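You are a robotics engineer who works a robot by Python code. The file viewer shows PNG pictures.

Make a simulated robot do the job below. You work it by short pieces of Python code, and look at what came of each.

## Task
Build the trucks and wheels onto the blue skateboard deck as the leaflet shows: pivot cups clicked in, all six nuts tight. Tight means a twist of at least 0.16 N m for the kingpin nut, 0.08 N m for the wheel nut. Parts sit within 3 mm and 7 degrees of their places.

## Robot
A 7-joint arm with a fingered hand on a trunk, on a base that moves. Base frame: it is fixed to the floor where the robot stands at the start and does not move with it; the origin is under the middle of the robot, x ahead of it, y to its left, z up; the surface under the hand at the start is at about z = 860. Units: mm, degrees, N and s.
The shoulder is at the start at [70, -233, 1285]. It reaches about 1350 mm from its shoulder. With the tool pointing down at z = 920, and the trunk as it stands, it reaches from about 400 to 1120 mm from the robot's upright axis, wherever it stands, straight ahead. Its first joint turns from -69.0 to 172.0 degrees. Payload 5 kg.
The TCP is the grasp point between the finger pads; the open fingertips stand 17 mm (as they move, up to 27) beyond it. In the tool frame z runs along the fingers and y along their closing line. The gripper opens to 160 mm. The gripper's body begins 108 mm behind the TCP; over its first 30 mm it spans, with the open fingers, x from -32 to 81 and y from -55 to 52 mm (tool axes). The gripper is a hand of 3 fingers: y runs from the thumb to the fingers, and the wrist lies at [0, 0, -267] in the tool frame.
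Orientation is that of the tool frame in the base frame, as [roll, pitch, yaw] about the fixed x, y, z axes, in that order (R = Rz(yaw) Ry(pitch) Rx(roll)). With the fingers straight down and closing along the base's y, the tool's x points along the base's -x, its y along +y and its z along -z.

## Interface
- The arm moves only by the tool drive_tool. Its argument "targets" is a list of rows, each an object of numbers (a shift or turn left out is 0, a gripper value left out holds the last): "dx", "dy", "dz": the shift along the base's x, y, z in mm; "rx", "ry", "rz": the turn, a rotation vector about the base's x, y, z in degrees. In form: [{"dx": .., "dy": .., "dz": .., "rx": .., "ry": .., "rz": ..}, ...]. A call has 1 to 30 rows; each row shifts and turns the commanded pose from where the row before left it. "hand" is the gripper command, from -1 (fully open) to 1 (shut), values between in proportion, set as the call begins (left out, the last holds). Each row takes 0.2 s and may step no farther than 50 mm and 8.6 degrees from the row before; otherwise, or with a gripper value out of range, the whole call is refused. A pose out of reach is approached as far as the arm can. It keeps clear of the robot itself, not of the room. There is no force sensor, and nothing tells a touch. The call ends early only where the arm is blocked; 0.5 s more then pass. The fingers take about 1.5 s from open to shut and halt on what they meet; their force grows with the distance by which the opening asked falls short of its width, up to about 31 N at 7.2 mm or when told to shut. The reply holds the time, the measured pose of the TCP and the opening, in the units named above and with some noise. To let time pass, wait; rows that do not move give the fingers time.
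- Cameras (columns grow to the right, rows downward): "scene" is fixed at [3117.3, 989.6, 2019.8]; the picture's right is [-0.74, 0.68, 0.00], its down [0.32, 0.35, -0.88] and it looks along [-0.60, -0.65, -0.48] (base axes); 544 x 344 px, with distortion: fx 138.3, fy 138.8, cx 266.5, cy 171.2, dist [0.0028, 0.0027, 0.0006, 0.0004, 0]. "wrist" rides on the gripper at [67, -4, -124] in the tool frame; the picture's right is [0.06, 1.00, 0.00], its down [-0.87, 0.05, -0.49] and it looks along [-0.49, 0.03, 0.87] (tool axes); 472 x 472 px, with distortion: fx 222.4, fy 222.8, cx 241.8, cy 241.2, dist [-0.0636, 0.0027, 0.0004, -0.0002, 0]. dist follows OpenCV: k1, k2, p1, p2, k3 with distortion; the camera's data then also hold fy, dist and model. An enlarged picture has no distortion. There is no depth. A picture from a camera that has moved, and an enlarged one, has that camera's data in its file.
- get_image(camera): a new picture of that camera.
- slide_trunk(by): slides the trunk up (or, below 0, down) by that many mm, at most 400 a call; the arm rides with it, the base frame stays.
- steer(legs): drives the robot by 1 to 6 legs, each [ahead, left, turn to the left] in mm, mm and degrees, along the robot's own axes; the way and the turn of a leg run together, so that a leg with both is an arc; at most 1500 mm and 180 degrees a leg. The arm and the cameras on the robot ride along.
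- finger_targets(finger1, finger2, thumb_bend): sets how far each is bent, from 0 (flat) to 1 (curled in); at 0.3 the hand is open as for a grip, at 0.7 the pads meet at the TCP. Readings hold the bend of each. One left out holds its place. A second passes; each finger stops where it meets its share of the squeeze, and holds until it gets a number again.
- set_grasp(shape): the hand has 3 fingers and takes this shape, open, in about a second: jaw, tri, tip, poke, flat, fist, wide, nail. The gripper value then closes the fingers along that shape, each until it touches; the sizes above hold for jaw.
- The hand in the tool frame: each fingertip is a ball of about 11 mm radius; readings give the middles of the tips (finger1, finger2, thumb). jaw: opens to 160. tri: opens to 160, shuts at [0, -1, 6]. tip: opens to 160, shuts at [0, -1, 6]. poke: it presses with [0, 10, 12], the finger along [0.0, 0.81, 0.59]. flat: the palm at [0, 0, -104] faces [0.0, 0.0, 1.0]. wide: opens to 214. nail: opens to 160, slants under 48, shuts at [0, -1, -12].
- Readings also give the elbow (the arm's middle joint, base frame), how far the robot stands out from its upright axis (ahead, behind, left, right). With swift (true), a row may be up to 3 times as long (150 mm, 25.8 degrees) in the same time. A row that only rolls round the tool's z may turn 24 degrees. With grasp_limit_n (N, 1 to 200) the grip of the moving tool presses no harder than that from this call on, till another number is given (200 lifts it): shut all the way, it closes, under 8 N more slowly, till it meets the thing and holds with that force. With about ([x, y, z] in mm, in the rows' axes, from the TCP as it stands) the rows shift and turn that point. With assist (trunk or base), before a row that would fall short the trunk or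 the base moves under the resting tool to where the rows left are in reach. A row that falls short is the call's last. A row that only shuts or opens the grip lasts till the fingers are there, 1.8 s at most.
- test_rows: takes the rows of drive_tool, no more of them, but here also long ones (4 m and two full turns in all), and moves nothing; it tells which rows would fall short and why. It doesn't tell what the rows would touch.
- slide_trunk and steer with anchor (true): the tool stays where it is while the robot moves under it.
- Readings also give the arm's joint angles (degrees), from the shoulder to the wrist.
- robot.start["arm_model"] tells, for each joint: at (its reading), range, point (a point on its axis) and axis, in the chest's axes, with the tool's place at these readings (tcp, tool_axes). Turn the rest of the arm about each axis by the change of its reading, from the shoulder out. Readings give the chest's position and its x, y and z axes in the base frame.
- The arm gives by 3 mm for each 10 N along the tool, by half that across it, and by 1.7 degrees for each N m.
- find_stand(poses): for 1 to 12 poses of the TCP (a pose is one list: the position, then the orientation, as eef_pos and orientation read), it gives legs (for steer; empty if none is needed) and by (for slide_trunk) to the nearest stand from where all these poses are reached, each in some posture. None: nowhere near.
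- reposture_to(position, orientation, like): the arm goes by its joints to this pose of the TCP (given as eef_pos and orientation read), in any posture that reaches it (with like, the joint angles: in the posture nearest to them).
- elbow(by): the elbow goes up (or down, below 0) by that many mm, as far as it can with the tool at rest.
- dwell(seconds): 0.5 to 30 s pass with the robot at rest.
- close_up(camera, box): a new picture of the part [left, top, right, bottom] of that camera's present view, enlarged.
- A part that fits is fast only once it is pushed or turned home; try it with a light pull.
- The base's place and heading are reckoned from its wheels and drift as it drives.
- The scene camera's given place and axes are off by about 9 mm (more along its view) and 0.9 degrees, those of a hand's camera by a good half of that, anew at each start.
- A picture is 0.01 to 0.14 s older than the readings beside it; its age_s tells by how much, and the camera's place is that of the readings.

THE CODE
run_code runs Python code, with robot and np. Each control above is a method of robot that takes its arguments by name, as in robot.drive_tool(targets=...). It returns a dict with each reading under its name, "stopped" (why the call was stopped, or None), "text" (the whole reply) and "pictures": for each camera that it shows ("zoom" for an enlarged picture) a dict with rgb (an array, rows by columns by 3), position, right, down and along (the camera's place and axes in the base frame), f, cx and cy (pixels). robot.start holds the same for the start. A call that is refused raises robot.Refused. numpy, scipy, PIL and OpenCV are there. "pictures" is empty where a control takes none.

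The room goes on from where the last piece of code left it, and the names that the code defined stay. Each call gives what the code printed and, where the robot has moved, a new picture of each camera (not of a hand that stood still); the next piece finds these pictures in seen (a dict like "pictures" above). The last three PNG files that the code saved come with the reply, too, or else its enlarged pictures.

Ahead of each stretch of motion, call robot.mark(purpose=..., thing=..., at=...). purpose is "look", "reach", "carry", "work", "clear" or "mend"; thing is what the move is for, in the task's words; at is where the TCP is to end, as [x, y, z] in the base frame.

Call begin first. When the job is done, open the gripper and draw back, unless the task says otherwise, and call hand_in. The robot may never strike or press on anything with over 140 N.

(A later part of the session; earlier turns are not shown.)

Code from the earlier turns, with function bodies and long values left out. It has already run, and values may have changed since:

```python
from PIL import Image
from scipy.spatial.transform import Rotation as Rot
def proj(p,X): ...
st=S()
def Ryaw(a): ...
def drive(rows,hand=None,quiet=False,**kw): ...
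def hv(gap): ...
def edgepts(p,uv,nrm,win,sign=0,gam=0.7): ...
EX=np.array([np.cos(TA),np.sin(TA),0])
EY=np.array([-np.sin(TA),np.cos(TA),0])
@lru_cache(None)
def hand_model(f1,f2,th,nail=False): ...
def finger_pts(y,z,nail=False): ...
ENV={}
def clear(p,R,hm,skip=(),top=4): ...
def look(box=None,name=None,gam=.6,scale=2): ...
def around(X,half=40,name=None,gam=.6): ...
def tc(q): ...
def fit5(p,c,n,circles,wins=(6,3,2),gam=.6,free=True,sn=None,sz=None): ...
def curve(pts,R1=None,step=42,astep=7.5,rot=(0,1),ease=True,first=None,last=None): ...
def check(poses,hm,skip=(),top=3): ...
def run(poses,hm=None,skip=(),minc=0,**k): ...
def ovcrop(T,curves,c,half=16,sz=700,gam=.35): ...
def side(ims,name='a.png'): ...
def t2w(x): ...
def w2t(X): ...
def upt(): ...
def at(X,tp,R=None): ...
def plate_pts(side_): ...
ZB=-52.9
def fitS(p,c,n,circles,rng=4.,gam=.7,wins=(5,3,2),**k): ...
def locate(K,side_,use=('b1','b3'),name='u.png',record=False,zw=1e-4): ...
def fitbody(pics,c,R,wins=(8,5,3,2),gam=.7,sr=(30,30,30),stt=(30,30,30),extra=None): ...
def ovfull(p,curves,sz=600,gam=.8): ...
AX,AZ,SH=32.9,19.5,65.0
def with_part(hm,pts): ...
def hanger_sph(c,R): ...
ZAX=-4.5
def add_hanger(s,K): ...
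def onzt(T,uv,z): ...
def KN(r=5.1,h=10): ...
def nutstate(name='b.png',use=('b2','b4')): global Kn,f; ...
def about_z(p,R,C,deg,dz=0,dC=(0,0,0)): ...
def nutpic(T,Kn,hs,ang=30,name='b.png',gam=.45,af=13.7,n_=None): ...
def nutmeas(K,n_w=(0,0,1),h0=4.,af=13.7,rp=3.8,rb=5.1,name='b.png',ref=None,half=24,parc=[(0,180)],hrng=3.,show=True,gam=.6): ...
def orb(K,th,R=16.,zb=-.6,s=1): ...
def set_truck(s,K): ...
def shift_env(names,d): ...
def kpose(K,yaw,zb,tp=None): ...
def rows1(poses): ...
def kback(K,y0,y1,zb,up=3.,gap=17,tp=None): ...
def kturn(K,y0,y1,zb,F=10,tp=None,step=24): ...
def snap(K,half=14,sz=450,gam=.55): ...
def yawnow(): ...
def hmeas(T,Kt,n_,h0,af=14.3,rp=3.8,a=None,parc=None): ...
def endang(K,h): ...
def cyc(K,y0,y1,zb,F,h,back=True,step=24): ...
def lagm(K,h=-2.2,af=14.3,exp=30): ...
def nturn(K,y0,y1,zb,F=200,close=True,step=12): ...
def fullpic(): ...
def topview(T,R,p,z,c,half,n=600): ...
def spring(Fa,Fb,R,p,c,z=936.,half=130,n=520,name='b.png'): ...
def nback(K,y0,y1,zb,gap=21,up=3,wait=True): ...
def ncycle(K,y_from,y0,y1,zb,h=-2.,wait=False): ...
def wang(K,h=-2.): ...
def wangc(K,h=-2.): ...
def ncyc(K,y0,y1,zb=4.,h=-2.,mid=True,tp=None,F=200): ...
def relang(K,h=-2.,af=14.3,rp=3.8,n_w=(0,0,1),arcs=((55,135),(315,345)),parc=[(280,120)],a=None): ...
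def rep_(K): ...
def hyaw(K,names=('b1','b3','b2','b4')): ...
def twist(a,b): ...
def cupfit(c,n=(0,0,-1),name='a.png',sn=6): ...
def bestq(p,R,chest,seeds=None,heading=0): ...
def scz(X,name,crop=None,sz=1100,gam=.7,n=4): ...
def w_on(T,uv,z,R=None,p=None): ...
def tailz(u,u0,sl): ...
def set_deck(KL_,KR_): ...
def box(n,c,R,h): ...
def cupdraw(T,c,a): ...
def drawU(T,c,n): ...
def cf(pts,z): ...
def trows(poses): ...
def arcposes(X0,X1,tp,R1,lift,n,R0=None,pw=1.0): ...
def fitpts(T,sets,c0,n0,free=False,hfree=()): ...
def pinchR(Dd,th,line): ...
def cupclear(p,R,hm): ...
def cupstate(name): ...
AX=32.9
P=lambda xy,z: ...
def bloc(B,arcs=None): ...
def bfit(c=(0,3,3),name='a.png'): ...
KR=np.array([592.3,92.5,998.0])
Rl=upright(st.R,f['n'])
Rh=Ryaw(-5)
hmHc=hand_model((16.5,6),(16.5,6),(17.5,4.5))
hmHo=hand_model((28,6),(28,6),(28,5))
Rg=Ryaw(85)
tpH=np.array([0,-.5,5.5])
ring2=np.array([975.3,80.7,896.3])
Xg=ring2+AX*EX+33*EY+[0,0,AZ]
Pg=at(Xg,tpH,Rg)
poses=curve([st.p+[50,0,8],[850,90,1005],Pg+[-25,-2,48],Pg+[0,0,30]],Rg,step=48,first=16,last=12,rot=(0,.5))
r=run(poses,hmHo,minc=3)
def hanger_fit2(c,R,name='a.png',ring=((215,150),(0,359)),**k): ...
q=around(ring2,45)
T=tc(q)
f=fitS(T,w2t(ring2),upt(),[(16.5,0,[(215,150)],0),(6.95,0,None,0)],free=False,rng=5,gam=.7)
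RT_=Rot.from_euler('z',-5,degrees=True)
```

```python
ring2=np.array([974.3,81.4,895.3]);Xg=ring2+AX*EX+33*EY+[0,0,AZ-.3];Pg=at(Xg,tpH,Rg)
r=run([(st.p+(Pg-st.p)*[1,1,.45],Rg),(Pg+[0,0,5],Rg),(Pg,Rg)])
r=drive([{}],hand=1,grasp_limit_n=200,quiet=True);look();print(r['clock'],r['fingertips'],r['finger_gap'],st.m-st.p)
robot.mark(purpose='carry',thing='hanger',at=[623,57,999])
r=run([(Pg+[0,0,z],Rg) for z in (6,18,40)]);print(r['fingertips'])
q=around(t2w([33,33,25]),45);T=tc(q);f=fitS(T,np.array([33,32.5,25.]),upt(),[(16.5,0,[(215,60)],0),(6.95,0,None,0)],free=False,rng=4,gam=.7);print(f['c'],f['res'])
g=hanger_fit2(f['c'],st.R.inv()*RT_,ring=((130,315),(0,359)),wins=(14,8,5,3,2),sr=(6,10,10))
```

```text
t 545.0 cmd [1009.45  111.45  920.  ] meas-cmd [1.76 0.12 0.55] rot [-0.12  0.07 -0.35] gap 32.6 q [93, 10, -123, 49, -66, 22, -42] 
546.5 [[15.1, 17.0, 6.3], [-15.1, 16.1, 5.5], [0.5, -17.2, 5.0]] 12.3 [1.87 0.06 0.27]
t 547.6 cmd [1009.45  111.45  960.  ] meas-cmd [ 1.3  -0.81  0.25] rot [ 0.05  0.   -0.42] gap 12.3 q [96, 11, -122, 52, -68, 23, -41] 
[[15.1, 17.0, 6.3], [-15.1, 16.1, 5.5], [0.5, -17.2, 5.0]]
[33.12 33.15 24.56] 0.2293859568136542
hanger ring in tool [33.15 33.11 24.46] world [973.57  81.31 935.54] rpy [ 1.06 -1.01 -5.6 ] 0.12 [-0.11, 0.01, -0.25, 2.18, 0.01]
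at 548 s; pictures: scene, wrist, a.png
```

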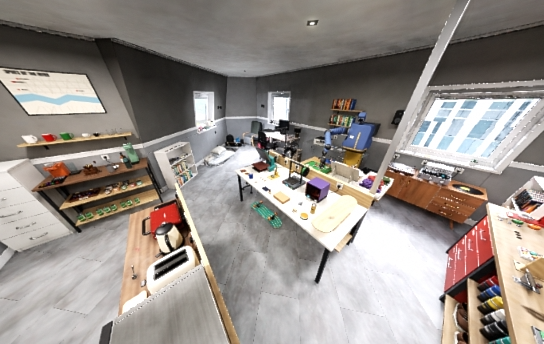

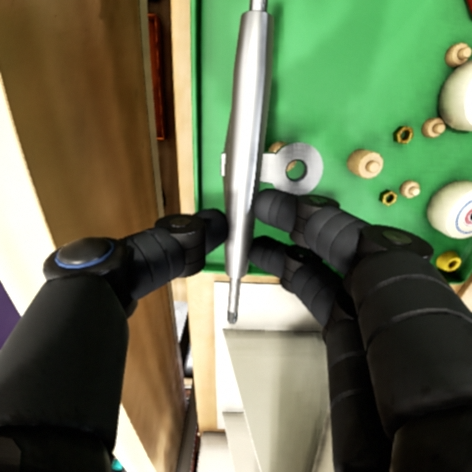

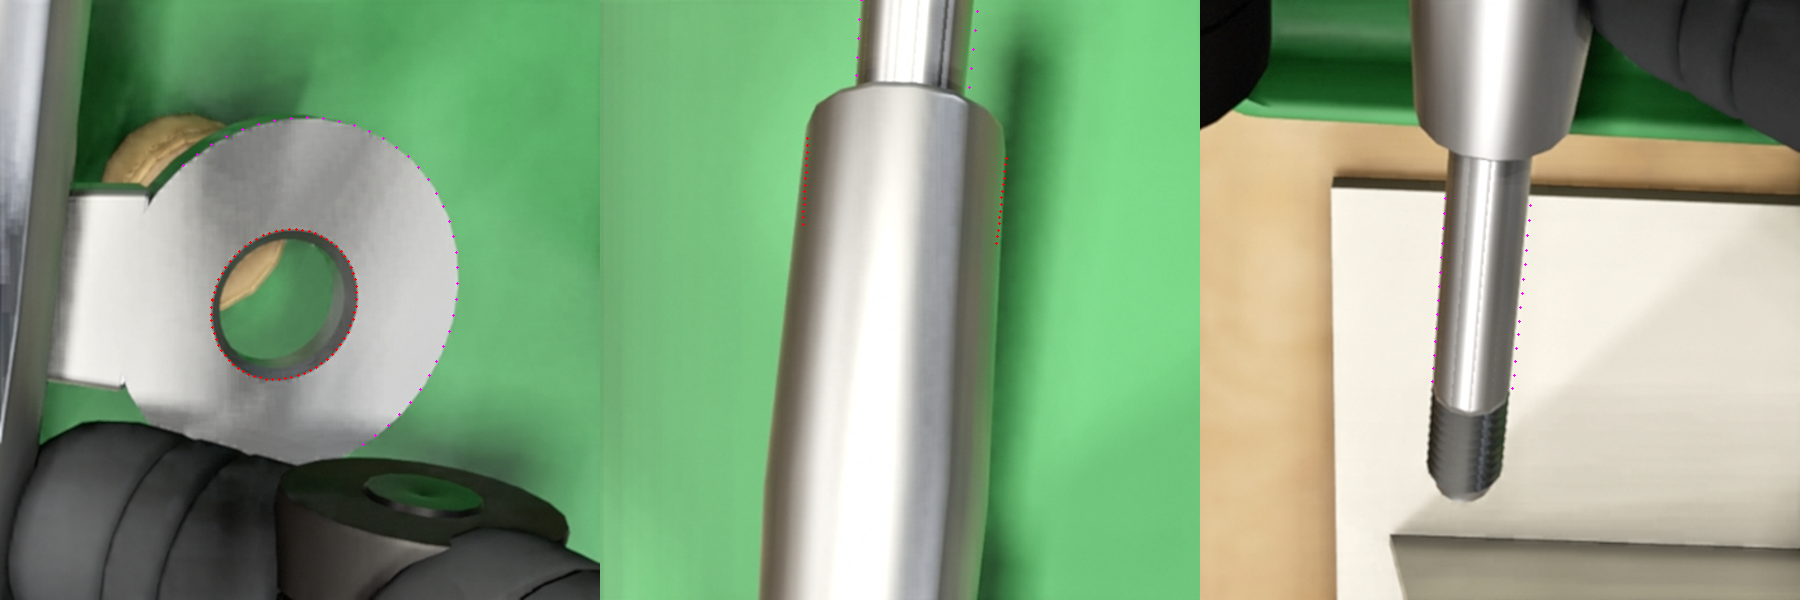

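```python
for k in('ring2','axle2','body2'): ENV.pop(k)
ENV['post2']=('cyl',ring2[:2].copy(),10,867.8,896)
cH=np.array([33.1,33.1,24.6]);RH=st.R.inv()*RT_
hmHH=with_part(hmHc,hanger_sph(cH,RH))
Rh=Ryaw(-5);Ph=at(KR+[0,0,14],cH,Rh)
poses=curve([st.p+[-30,-8,45],[800,75,1062],Ph+[30,0,18],Ph],Rh,step=42,astep=7.5,first=14,last=8,rot=(.08,.88))
print(len(poses),check(poses,hmHH,top=5))
r=run(poses,hmHH,minc=2);print(r['fingertips'])
q=look();Image.fromarray((255*(q['rgb']/255.)**.7).astype(np.uint8)).resize((944,944),Image.BICUBIC).save('b.png')
q=around(t2w(cH),45,'c.png');T=tc(q)
g=hanger_fit2(cH,RH,ring=((130,315),(0,359)),wins=(8,5,3,2),sr=(6,10,10))
```

```text
17 [(7.3, 'kingR', 'part', 16), (25.4, 'stackR', 'part', 16), (27.0, 'pivR', 'part', 16), (32.1, 'post2', 'part', 0), (41.0, 'plateR', 'part', 16)]
clear [(7.3, 'kingR', 'part', 16), (25.4, 'stackR', 'part', 16), (27.0, 'pivR', 'part', 16)] 17
t 551.4 cmd [ 622.39   56.64 1036.6 ] meas-cmd [ 0.64 -0.85  0.89] rot [ 0.02  0.1  -0.51] gap 12.2 q [109, 40, -118, 124, -70, 4, 86] 
[[15.1, 17.0, 6.3], [-15.1, 16.1, 5.5], [0.5, -17.2, 5.0]]
hanger ring in tool [32.82 33.04 25.76] world [ 592.57   92.42 1010.84] rpy [  0.72  -0.65 -95.55] 0.26 [0.01, -0.0, 0.28, 1.32, -0.55]
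at 551 s; pictures: scene, wrist, b.png, c.png, a.png
```

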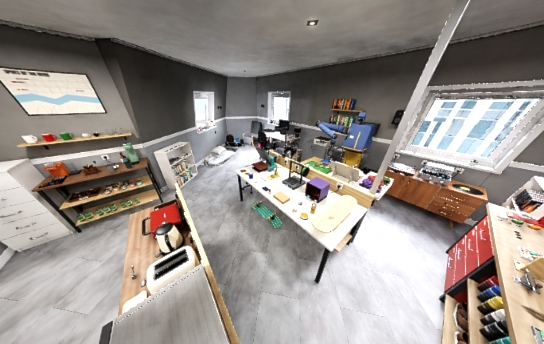

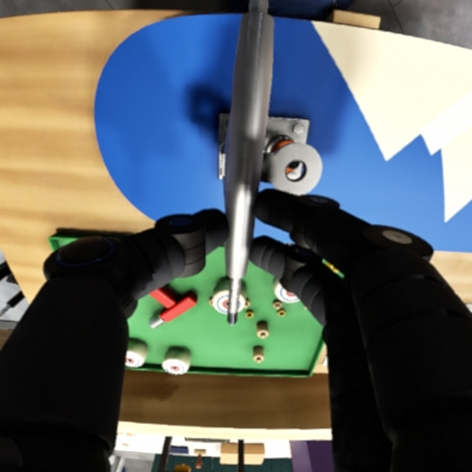

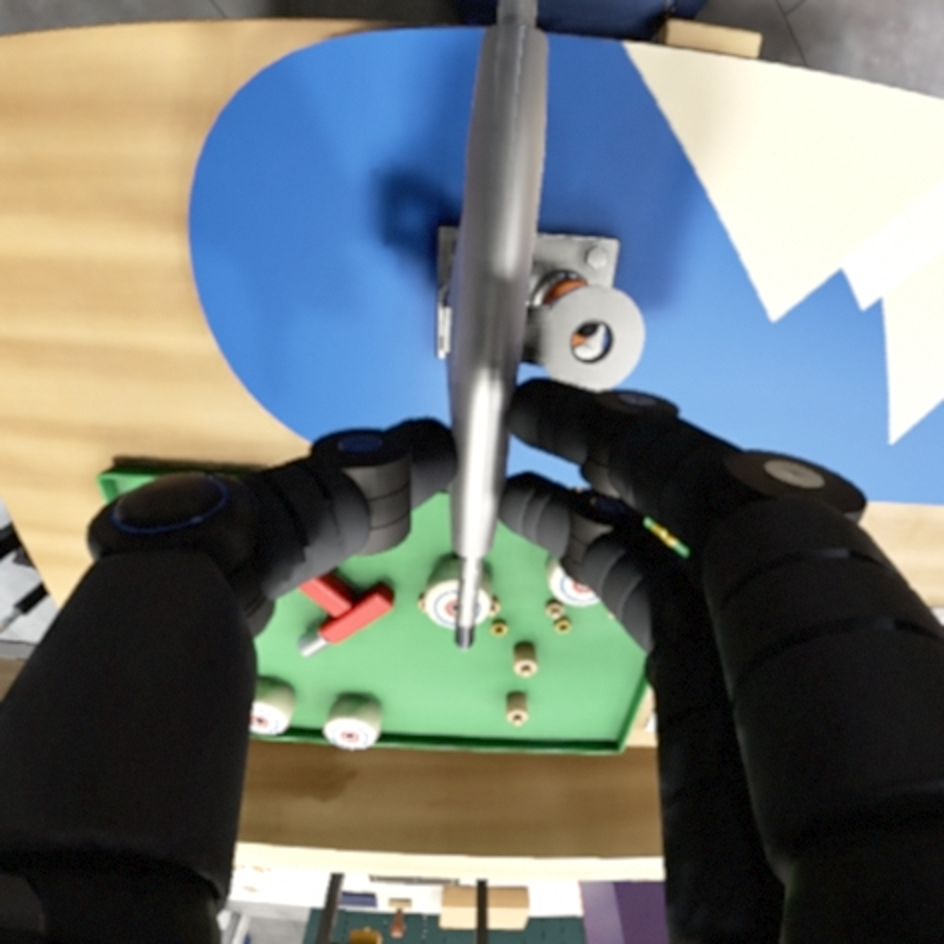

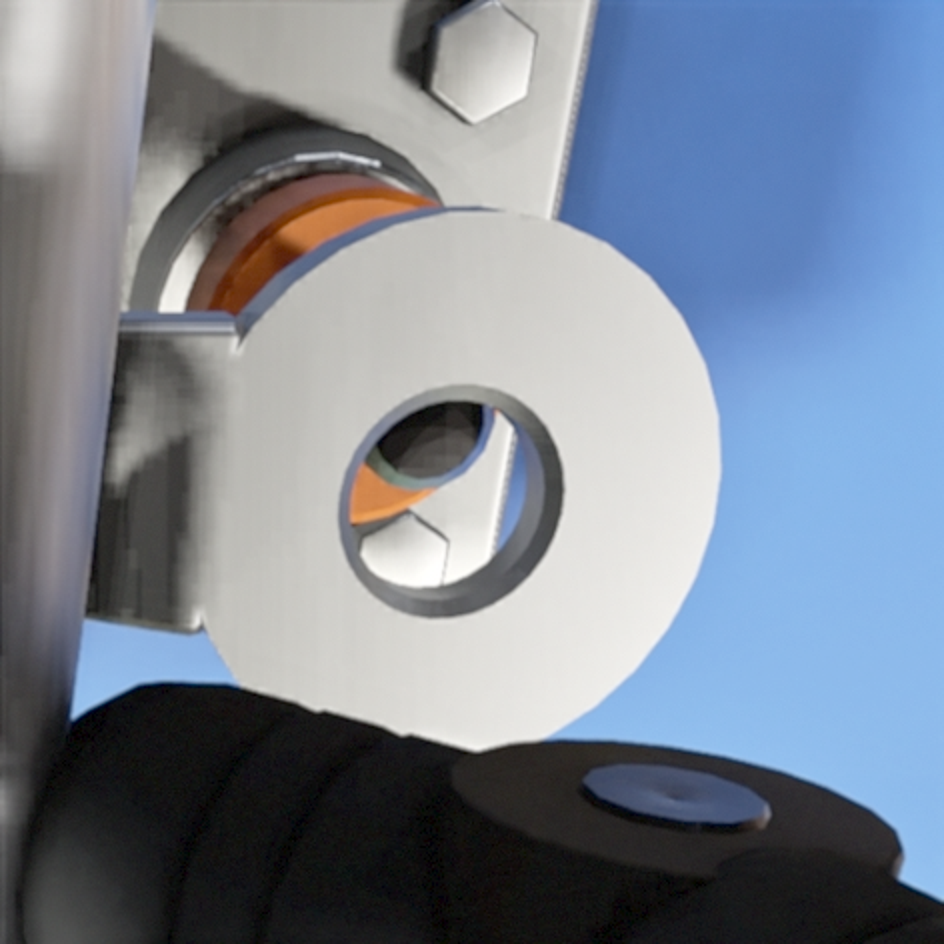

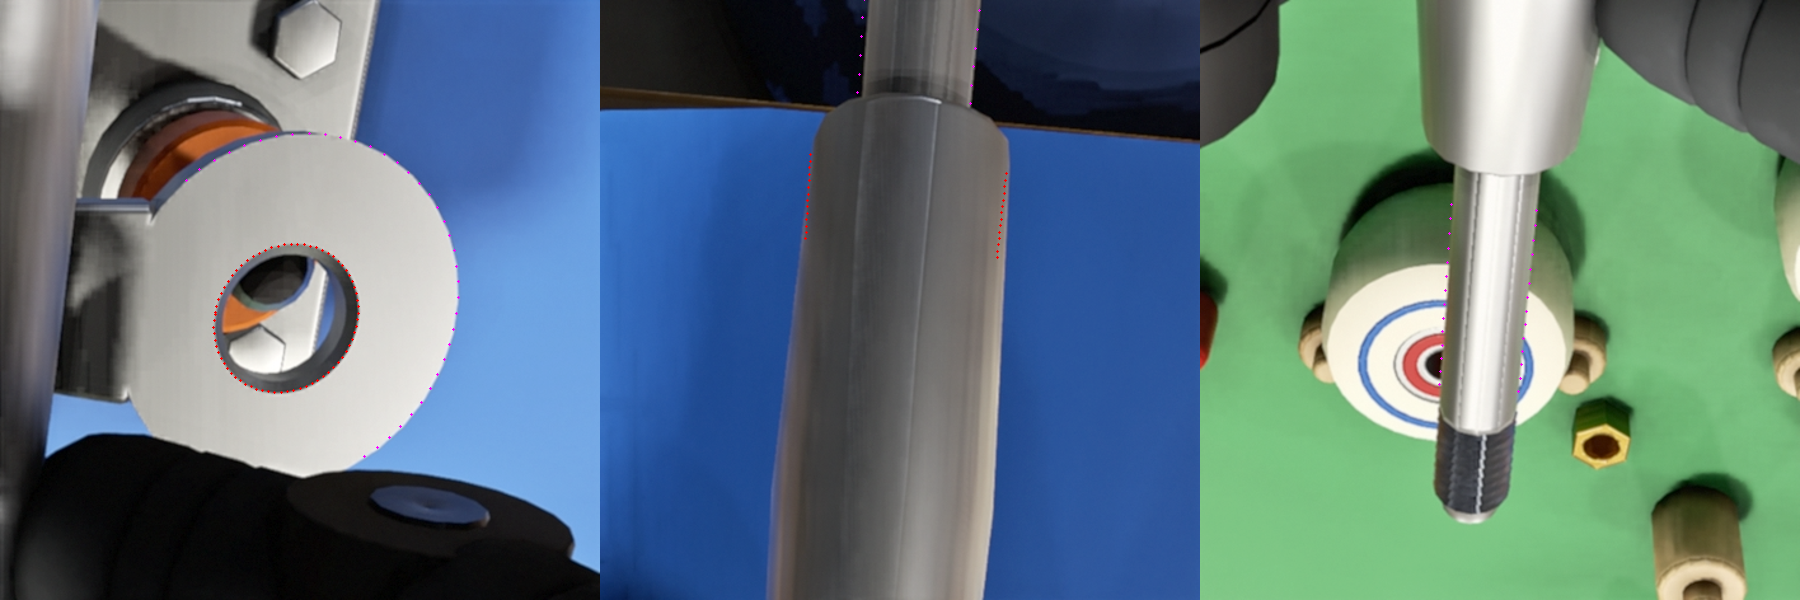

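```python
import inspect
q=around(t2w(cH),30,'a.png',.7);T=tc(q);print(cH,KR,st.m-st.p,(st.mR*st.R.inv()).as_rotvec(degrees=True))
q2=look([0,0,472,472],'b.png',.7,2)
print(proj(T,w2t(KR))*2, proj(T,cH)*2)
```

```text
[33.1 33.1 24.6] [592.3  92.5 998. ] [ 0.64 -0.85  0.89] [ 0.02  0.1  -0.51]
[388.02 443.21] [456.44 508.64]
at 551 s; pictures: a.png, b.png
```

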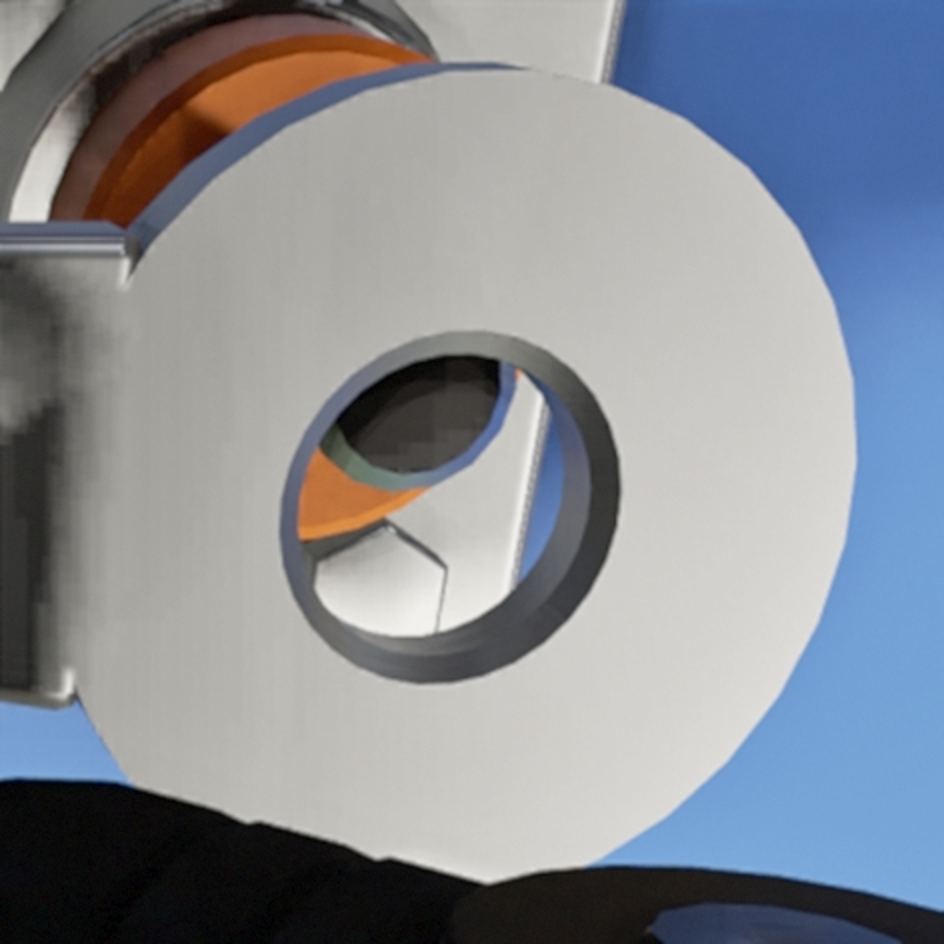

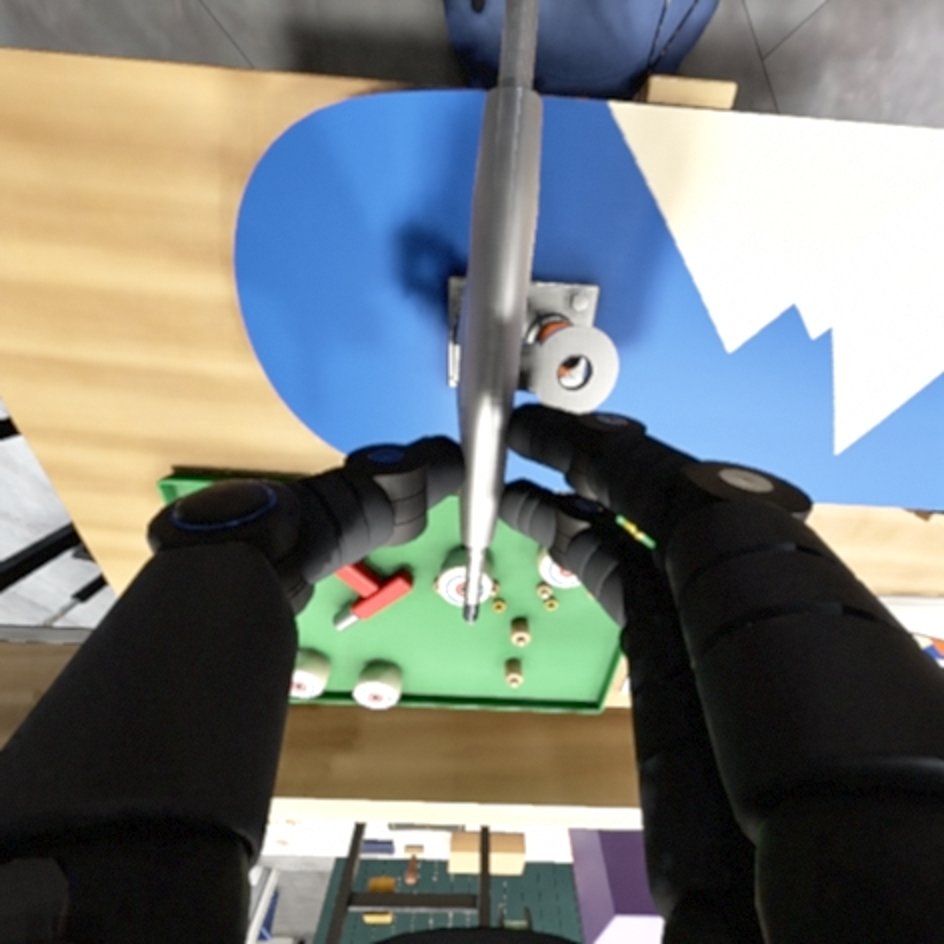

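```python
q=around(t2w(cH),30,None,.7);T=tc(q)
P0=w_on(T,(415/2,388/2),998.);print(P0)
f=fit5(T,w2t(P0),upt(),[(3.8,0,[(350,150)],1)],wins=(6,3,2),free=False,sz=.01);print(t2w(f['c']),f['res'])
g=fit5(T,cH,[0,0,-1],[(6.95,0,None,0),(16.5,0,[(215,40)],0)],wins=(6,3,2),free=False);print(g['c'],t2w(g['c']),g['res'])
side([ovcrop(T,f['curves']+g['curves'],g['c'],19,900,.7)])
K_=locate(KR,'R',('b1','b3'),'u.png')
```

```text
[589.99  93.46 998.  ]
[589.75  93.44 998.  ] 0.34551647463976987
[32.78 33.08 25.8 ] [ 592.62   92.45 1010.8 ] 0.45055760198673694
b1 44 25.8 ; b3 30 26.2 ; kingpin top [590.47  94.65 992.22] [0.16, 0.16]
at 551 s; pictures: a.png, u.png
```

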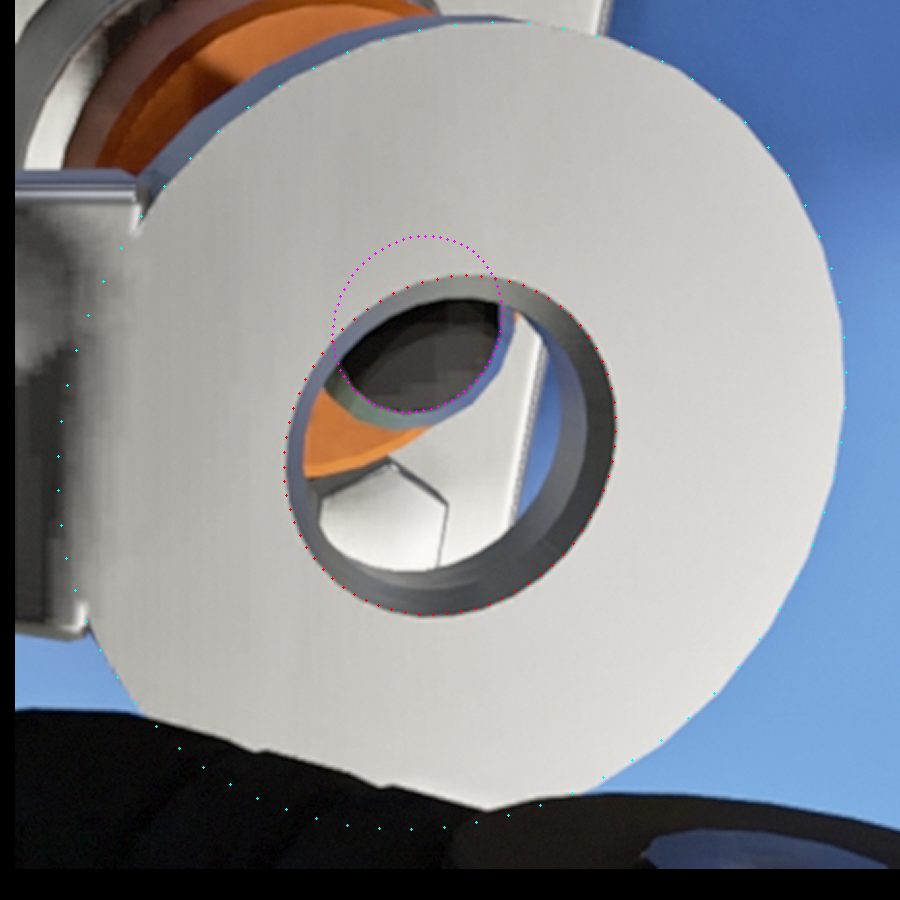

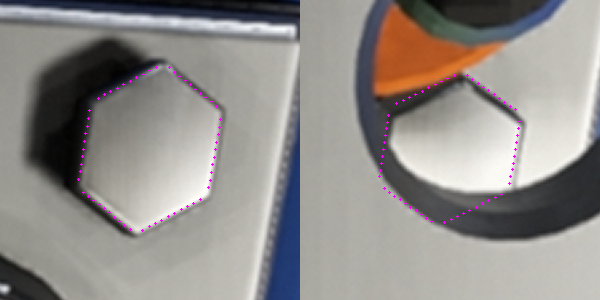

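```python
cH=np.array([32.85,33.1,25.4]);K2=np.array([589.8,93.45,998.])
d=K2-t2w(cH);print(d)
robot.mark(purpose='carry',thing='hanger',at=[float(x) for x in st.p+[d[0],d[1],-37]])
p0=st.p.copy()
run([(p0+[d[0],d[1],-3],st.R),(p0+[d[0],d[1],-7],st.R),(p0+[d[0],d[1],-13],st.R)])
q=around(t2w(cH),30,None,.7);T=tc(q)
f=fitS(T,w2t(K2),upt(),[(3.8,0,None,0)],rng=2,free=False,sz=.01);print('pin',t2w(f['c']),f['res'])
g=fit5(T,cH,[0,0,-1],[(6.95,0,None,0),(16.5,0,[(215,40)],0)],wins=(6,3,2),free=False);print(g['c'],t2w(g['c']),g['res'])
side([ovcrop(T,f['curves']+g['curves'],g['c'],19,900,.7)])
```

```text
[ -2.75   0.97 -13.2 ]
t 552.4 cmd [ 619.64   57.61 1023.6 ] meas-cmd [ 1.7  -2.52 -0.01] rot [ 0.06  0.18 -0.5 ] gap 12.1 q [108, 40, -118, 124, -69, 2, 86] 
pin [590.58  93.54 998.  ] 0.5580601159339987
[32.86 32.91 25.57] [589.77  93.27 998.03] 0.4266284705748131
at 552 s; pictures: scene, wrist, a.png
```

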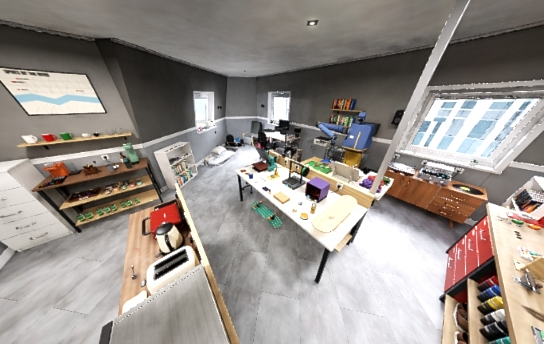

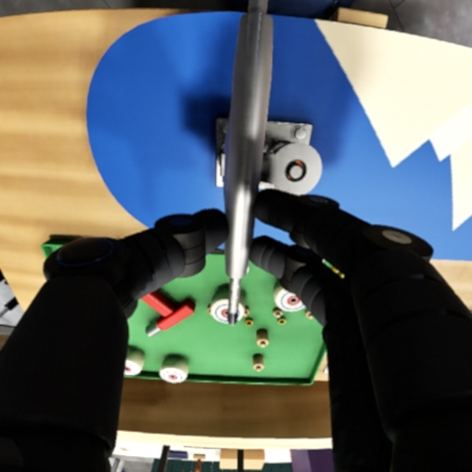

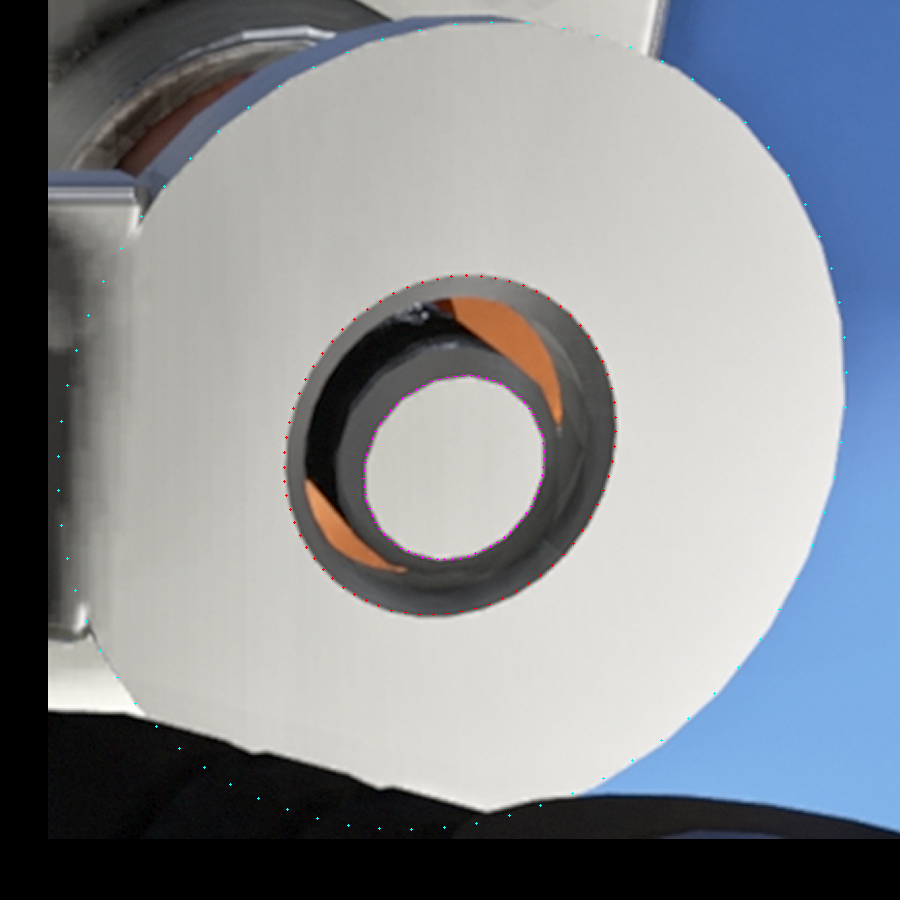

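```python
print(ZB)
K2=np.array([590.5,93.5,998.])
q=around(K2-25*EX-15*EY+[0,0,-58],55,'a.png',.8);T=tc(q)
for nme in ('b1','b2'):
    print(nme,proj(T,w2t(K2+plate_pts('R')[nme]))*2)
```

```text
-52.9
b1 [714.65 583.87]
b2 [124.66 537.16]
at 552 s; pictures: a.png
```

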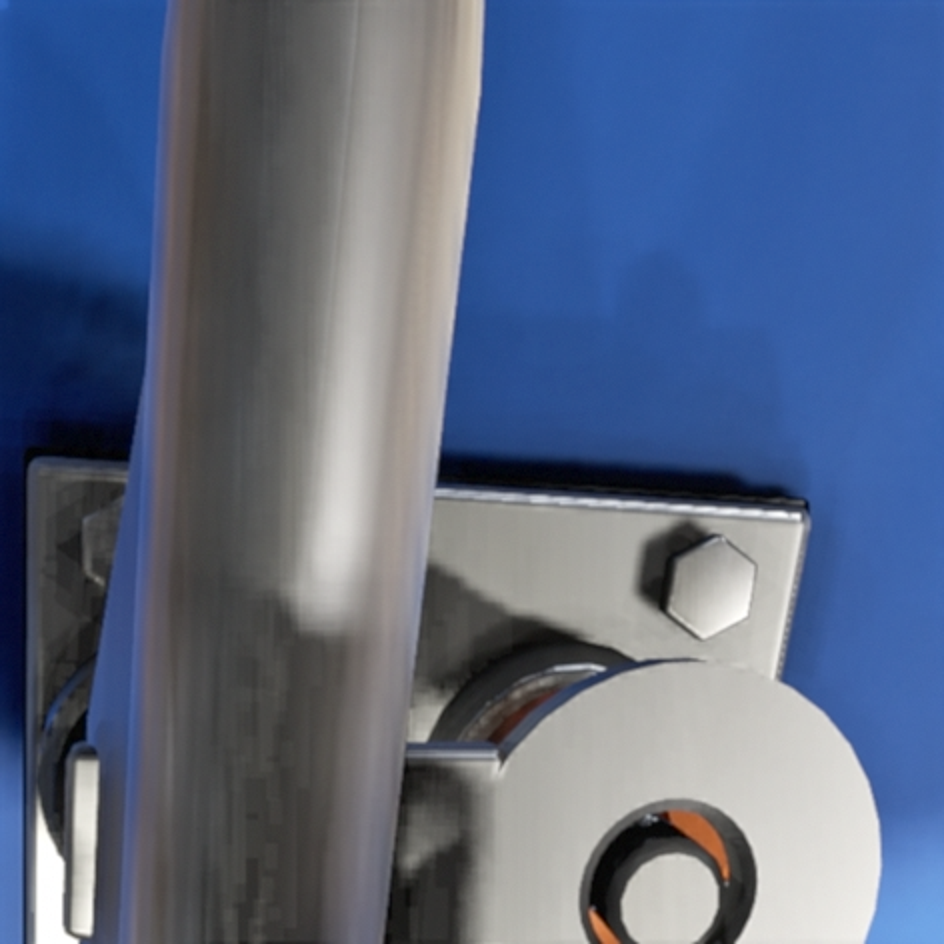

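```python
def edge_line(T,A,B,z,win=5,sign=0,gam=.8,n=30):
    uv=np.linspace(A,B,n)/2.;t=uv[-1]-uv[0];t/=np.linalg.norm(t);nr=np.tile([t[1],-t[0]],(n,1));E,ok=edgepts(T,uv,nr,win,sign,gam)
    return np.array([w_on(T,e,z) for e in E[ok]])
P=np.vstack([edge_line(T,(45,459),(120,462),942,3),edge_line(T,(445,488),(790,504),942,2)])
v=P[:,:2]-P[:,:2].mean(0);u_=np.linalg.svd(v)[2][0];print(np.degrees(np.arctan2(u_[1],u_[0]))%180-90,np.abs(v@[-u_[1],u_[0]]).max())
a=w_on(T,(40/2,460/2),942);b=w_on(T,(800/2,505/2),942);print(a,b,np.degrees(np.arctan2(*(b-a)[1::-1]))-90)
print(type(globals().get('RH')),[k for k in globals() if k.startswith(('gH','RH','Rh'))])
```

```text
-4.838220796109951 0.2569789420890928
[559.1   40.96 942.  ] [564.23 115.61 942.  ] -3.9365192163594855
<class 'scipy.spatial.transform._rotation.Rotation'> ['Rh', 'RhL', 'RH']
at 552 s; pictures: none, as the robot has not moved
```

```python
print((st.R*RH).as_euler('xyz',degrees=True))
g=hanger_fit2(cH,RH,ring=((215,40),(0,359)))
```

```text
[  0.   0. -95.]
hanger ring in tool [32.82 32.99 26.03] world [589.82  93.34 997.57] rpy [  0.76  -0.42 -95.4 ] 0.24 [-0.01, -0.03, 0.38, 0.24, -0.17]
at 552 s; pictures: a.png
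```

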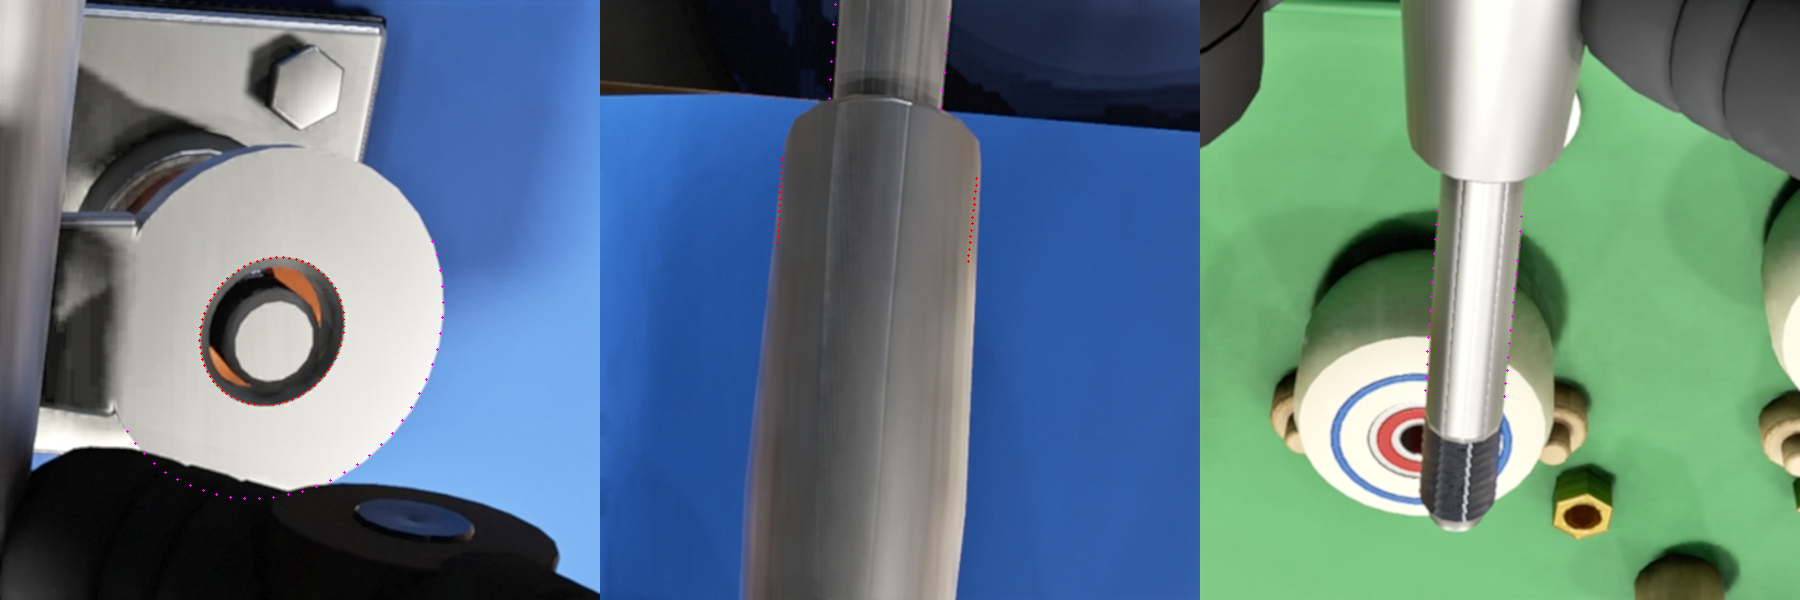

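```python
cH=g['c'].copy();R1=Rot.from_euler('z',.5,degrees=True)*st.R
robot.mark(purpose='carry',thing='hanger',at=[float(x) for x in at([590.5,93.5,972.5],cH,R1)])
ps=[(at([590.5,93.5,z],cH,R1),R1) for z in(991,984,979,975.5,972.5)]
run(ps)
g2=hanger_fit2(cH,RH,ring=((215,40),(0,359)))
q=around(t2w(cH),35,None,.7);T=tc(q)
f=fitS(T,w2t(K2),upt(),[(3.8,0,None,0)],rng=3,free=False,sz=.01);print('pin',t2w(f['c']),f['res'])
```

```text
t 553.9 cmd [620.63  58.04 998.53] meas-cmd [ 0.12 -0.02  1.34] rot [ 0.15  0.19 -0.47] gap 12.1 q [107, 40, -120, 123, -68, 1, 84] 
hanger ring in tool [33.1  33.2  25.17] world [590.23  93.73 973.36] rpy [  0.25   0.41 -94.87] 0.24 [-0.05, 0.07, 0.24, 0.1, -0.14]
pin [590.16  93.69 998.  ] 0.6628812378308399
at 554 s; pictures: scene, wrist, a.png
```

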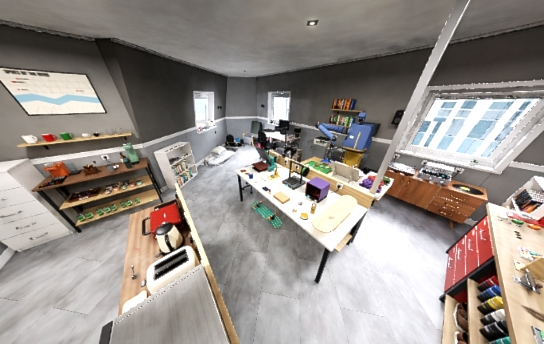

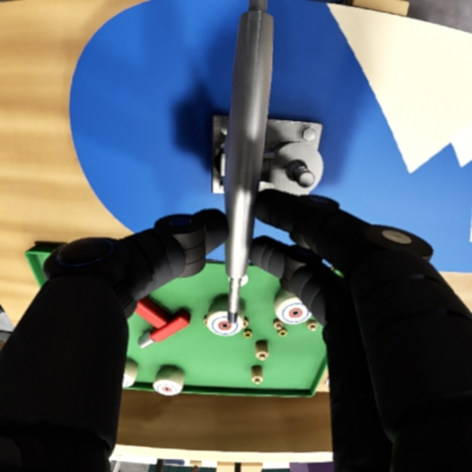

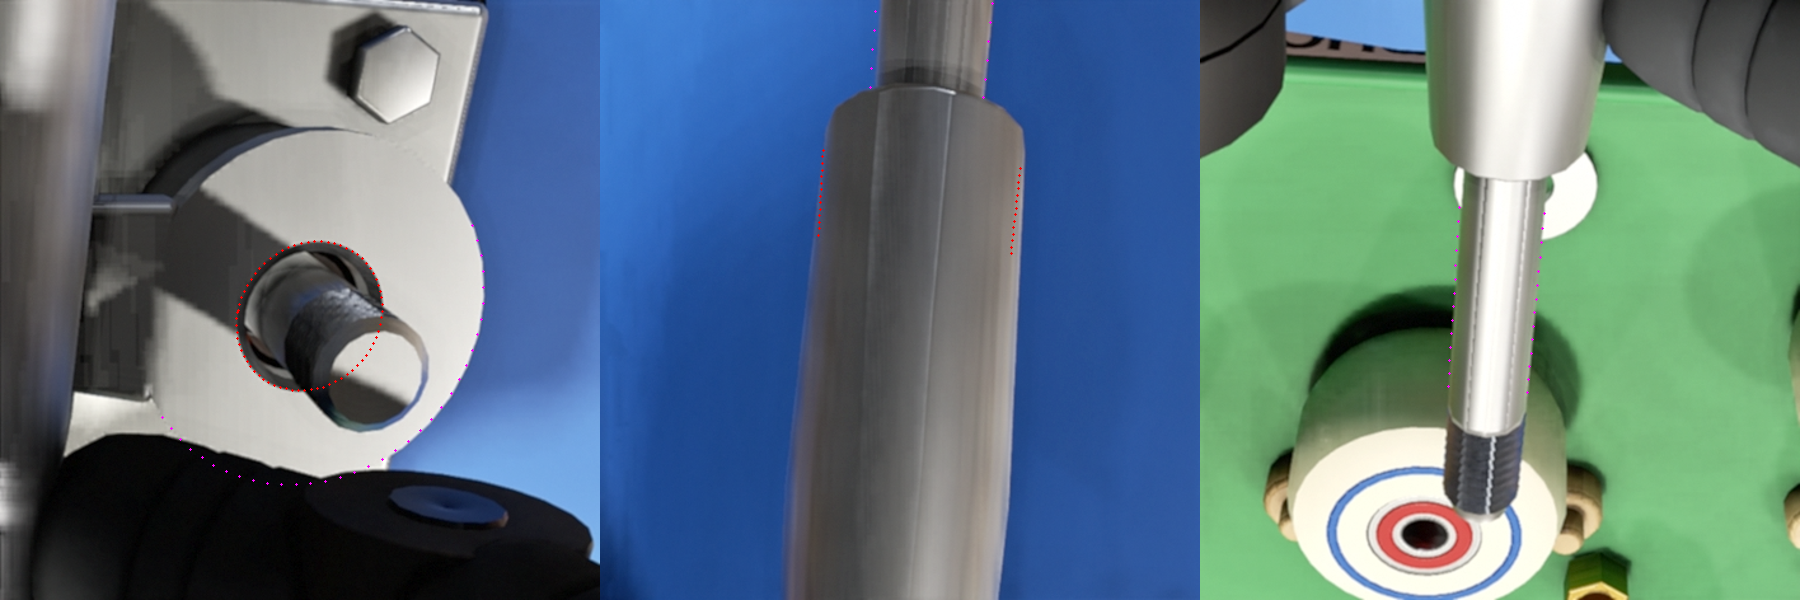

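```python
robot.mark(purpose='clear',thing='hanger',at=[float(x) for x in st.p+[20,10,60]])
drive([dict(dz=0)],hand=hv(30),quiet=True)
p0=st.p.copy()
run([(p0+[0,0,12],st.R),(p0+[2,1,35],st.R),(p0+[14,8,62],st.R)])
add_hanger('R',KR)
print({k:(v[0],)+tuple(np.round(x,1) if not isinstance(x,str) else x for x in v[1:]) for k,v in ENV.items()})
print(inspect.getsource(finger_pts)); print(st.last['fingertips'])
```

```text
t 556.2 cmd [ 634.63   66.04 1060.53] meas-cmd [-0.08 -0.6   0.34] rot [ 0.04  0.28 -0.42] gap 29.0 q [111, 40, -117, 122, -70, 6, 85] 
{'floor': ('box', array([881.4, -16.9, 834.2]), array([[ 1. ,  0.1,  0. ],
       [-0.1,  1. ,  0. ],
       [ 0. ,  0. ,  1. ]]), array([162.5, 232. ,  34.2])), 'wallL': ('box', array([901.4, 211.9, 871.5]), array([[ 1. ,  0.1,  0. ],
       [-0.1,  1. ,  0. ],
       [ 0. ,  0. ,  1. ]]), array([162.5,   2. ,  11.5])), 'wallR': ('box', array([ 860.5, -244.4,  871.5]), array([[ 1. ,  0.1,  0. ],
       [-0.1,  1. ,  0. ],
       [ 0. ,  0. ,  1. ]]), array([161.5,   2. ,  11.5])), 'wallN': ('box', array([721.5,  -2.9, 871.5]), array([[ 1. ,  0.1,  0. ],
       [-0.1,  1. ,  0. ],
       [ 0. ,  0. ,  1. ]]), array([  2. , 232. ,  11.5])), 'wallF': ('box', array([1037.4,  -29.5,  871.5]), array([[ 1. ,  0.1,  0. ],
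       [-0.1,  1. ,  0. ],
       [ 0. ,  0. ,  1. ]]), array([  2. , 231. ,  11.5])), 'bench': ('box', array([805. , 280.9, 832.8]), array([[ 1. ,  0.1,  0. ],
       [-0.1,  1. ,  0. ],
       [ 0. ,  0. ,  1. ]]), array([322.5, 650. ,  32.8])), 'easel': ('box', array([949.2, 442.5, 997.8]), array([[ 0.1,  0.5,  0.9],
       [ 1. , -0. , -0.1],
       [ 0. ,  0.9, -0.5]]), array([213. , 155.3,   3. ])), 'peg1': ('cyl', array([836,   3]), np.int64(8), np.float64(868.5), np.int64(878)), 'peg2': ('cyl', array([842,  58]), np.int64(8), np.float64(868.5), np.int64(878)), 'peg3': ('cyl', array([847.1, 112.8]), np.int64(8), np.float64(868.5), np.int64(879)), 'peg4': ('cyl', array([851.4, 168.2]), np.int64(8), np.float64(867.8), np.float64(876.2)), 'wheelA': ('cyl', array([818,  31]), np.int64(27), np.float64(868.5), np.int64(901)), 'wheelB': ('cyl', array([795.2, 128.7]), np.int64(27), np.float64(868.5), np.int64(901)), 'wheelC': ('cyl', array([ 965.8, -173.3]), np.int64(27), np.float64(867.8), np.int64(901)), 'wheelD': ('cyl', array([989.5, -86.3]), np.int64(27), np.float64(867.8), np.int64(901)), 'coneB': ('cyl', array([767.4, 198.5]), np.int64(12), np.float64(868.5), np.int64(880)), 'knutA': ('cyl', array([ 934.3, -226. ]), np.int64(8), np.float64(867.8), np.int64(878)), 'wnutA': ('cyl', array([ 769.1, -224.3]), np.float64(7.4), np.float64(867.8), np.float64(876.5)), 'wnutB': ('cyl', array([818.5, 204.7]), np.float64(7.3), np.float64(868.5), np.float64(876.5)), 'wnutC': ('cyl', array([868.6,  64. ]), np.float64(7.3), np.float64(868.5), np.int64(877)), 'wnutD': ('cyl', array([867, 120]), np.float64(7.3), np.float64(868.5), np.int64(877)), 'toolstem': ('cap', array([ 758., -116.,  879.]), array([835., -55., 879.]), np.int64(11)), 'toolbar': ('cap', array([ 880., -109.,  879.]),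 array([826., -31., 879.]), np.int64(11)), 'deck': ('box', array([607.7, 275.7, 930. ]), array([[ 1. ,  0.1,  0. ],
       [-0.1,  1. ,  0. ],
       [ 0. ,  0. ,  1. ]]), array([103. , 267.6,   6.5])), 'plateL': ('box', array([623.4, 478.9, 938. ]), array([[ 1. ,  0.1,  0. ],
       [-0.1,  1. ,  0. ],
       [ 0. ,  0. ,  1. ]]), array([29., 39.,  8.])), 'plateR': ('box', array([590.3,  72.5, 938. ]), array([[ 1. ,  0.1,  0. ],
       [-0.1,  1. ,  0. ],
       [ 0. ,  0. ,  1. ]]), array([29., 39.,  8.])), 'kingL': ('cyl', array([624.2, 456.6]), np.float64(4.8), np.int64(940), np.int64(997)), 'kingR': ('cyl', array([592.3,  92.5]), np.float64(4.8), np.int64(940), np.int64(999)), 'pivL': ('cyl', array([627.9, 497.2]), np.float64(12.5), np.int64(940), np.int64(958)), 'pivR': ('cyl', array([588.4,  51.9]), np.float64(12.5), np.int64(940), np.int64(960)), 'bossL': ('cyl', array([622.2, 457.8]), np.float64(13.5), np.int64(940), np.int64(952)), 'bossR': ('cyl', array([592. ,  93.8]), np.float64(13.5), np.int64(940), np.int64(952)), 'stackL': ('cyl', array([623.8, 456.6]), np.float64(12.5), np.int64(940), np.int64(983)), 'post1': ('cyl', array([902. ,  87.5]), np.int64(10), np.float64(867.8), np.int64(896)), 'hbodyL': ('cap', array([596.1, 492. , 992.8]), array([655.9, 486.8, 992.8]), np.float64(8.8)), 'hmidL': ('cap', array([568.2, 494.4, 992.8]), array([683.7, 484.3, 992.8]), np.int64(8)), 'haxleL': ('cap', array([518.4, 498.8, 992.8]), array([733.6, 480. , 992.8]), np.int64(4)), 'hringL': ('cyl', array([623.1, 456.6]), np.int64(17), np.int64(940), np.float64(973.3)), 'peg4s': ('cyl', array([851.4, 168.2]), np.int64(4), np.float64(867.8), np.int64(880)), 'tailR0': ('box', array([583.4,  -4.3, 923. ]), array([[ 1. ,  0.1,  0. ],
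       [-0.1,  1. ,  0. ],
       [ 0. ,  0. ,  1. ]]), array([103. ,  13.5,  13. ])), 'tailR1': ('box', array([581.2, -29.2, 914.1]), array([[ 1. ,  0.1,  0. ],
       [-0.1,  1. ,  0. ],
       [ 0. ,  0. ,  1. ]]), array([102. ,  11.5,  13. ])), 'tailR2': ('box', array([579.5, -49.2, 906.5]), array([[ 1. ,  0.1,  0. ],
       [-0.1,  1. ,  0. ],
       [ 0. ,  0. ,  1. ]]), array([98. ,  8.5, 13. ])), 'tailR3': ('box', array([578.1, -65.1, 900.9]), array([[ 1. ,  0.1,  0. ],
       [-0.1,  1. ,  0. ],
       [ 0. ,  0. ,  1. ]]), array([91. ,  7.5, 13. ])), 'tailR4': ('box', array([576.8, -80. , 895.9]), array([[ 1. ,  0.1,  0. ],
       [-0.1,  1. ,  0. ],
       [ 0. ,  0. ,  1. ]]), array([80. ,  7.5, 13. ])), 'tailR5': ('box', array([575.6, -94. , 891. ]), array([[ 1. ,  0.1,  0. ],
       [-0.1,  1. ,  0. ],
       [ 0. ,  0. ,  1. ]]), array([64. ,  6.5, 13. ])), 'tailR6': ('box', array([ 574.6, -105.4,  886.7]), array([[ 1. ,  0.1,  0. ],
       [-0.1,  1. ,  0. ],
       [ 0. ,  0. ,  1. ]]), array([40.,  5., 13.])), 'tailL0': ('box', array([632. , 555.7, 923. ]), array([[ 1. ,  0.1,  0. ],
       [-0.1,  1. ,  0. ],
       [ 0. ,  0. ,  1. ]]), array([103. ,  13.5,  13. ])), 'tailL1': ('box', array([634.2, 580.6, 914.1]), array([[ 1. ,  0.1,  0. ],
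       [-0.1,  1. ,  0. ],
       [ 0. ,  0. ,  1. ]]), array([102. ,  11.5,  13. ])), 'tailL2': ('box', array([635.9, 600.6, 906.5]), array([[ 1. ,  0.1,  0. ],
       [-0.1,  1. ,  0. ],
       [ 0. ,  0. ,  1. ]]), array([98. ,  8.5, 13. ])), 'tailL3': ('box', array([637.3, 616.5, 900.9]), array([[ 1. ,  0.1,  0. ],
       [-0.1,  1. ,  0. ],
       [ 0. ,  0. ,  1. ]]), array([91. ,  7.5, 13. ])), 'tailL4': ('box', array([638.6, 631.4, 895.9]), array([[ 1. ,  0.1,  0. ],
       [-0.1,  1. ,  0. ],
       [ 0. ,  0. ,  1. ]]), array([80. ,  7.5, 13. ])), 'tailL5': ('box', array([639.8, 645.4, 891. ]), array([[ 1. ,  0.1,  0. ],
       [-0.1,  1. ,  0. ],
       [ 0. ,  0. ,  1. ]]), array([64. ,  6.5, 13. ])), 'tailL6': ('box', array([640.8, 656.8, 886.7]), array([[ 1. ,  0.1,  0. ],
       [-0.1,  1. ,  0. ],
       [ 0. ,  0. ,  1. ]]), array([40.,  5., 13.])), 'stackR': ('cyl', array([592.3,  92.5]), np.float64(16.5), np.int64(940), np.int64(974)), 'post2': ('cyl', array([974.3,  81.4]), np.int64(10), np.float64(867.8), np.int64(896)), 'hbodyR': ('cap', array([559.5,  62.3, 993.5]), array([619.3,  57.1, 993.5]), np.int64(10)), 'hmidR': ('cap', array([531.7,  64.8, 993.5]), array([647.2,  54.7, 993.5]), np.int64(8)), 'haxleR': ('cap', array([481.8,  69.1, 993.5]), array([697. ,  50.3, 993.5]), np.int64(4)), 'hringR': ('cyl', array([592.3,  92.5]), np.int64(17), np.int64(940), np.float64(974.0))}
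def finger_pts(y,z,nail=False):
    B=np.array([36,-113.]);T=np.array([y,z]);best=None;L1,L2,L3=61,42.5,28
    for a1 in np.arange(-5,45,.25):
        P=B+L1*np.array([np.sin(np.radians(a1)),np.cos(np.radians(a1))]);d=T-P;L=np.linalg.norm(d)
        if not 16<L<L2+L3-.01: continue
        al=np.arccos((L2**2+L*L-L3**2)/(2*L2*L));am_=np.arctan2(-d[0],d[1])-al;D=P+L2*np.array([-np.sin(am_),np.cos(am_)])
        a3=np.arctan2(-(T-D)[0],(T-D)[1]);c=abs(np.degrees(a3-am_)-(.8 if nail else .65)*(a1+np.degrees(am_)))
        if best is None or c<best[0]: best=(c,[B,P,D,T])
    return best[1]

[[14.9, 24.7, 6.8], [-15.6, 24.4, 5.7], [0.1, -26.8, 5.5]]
at 556 s; pictures: scene, wrist
```

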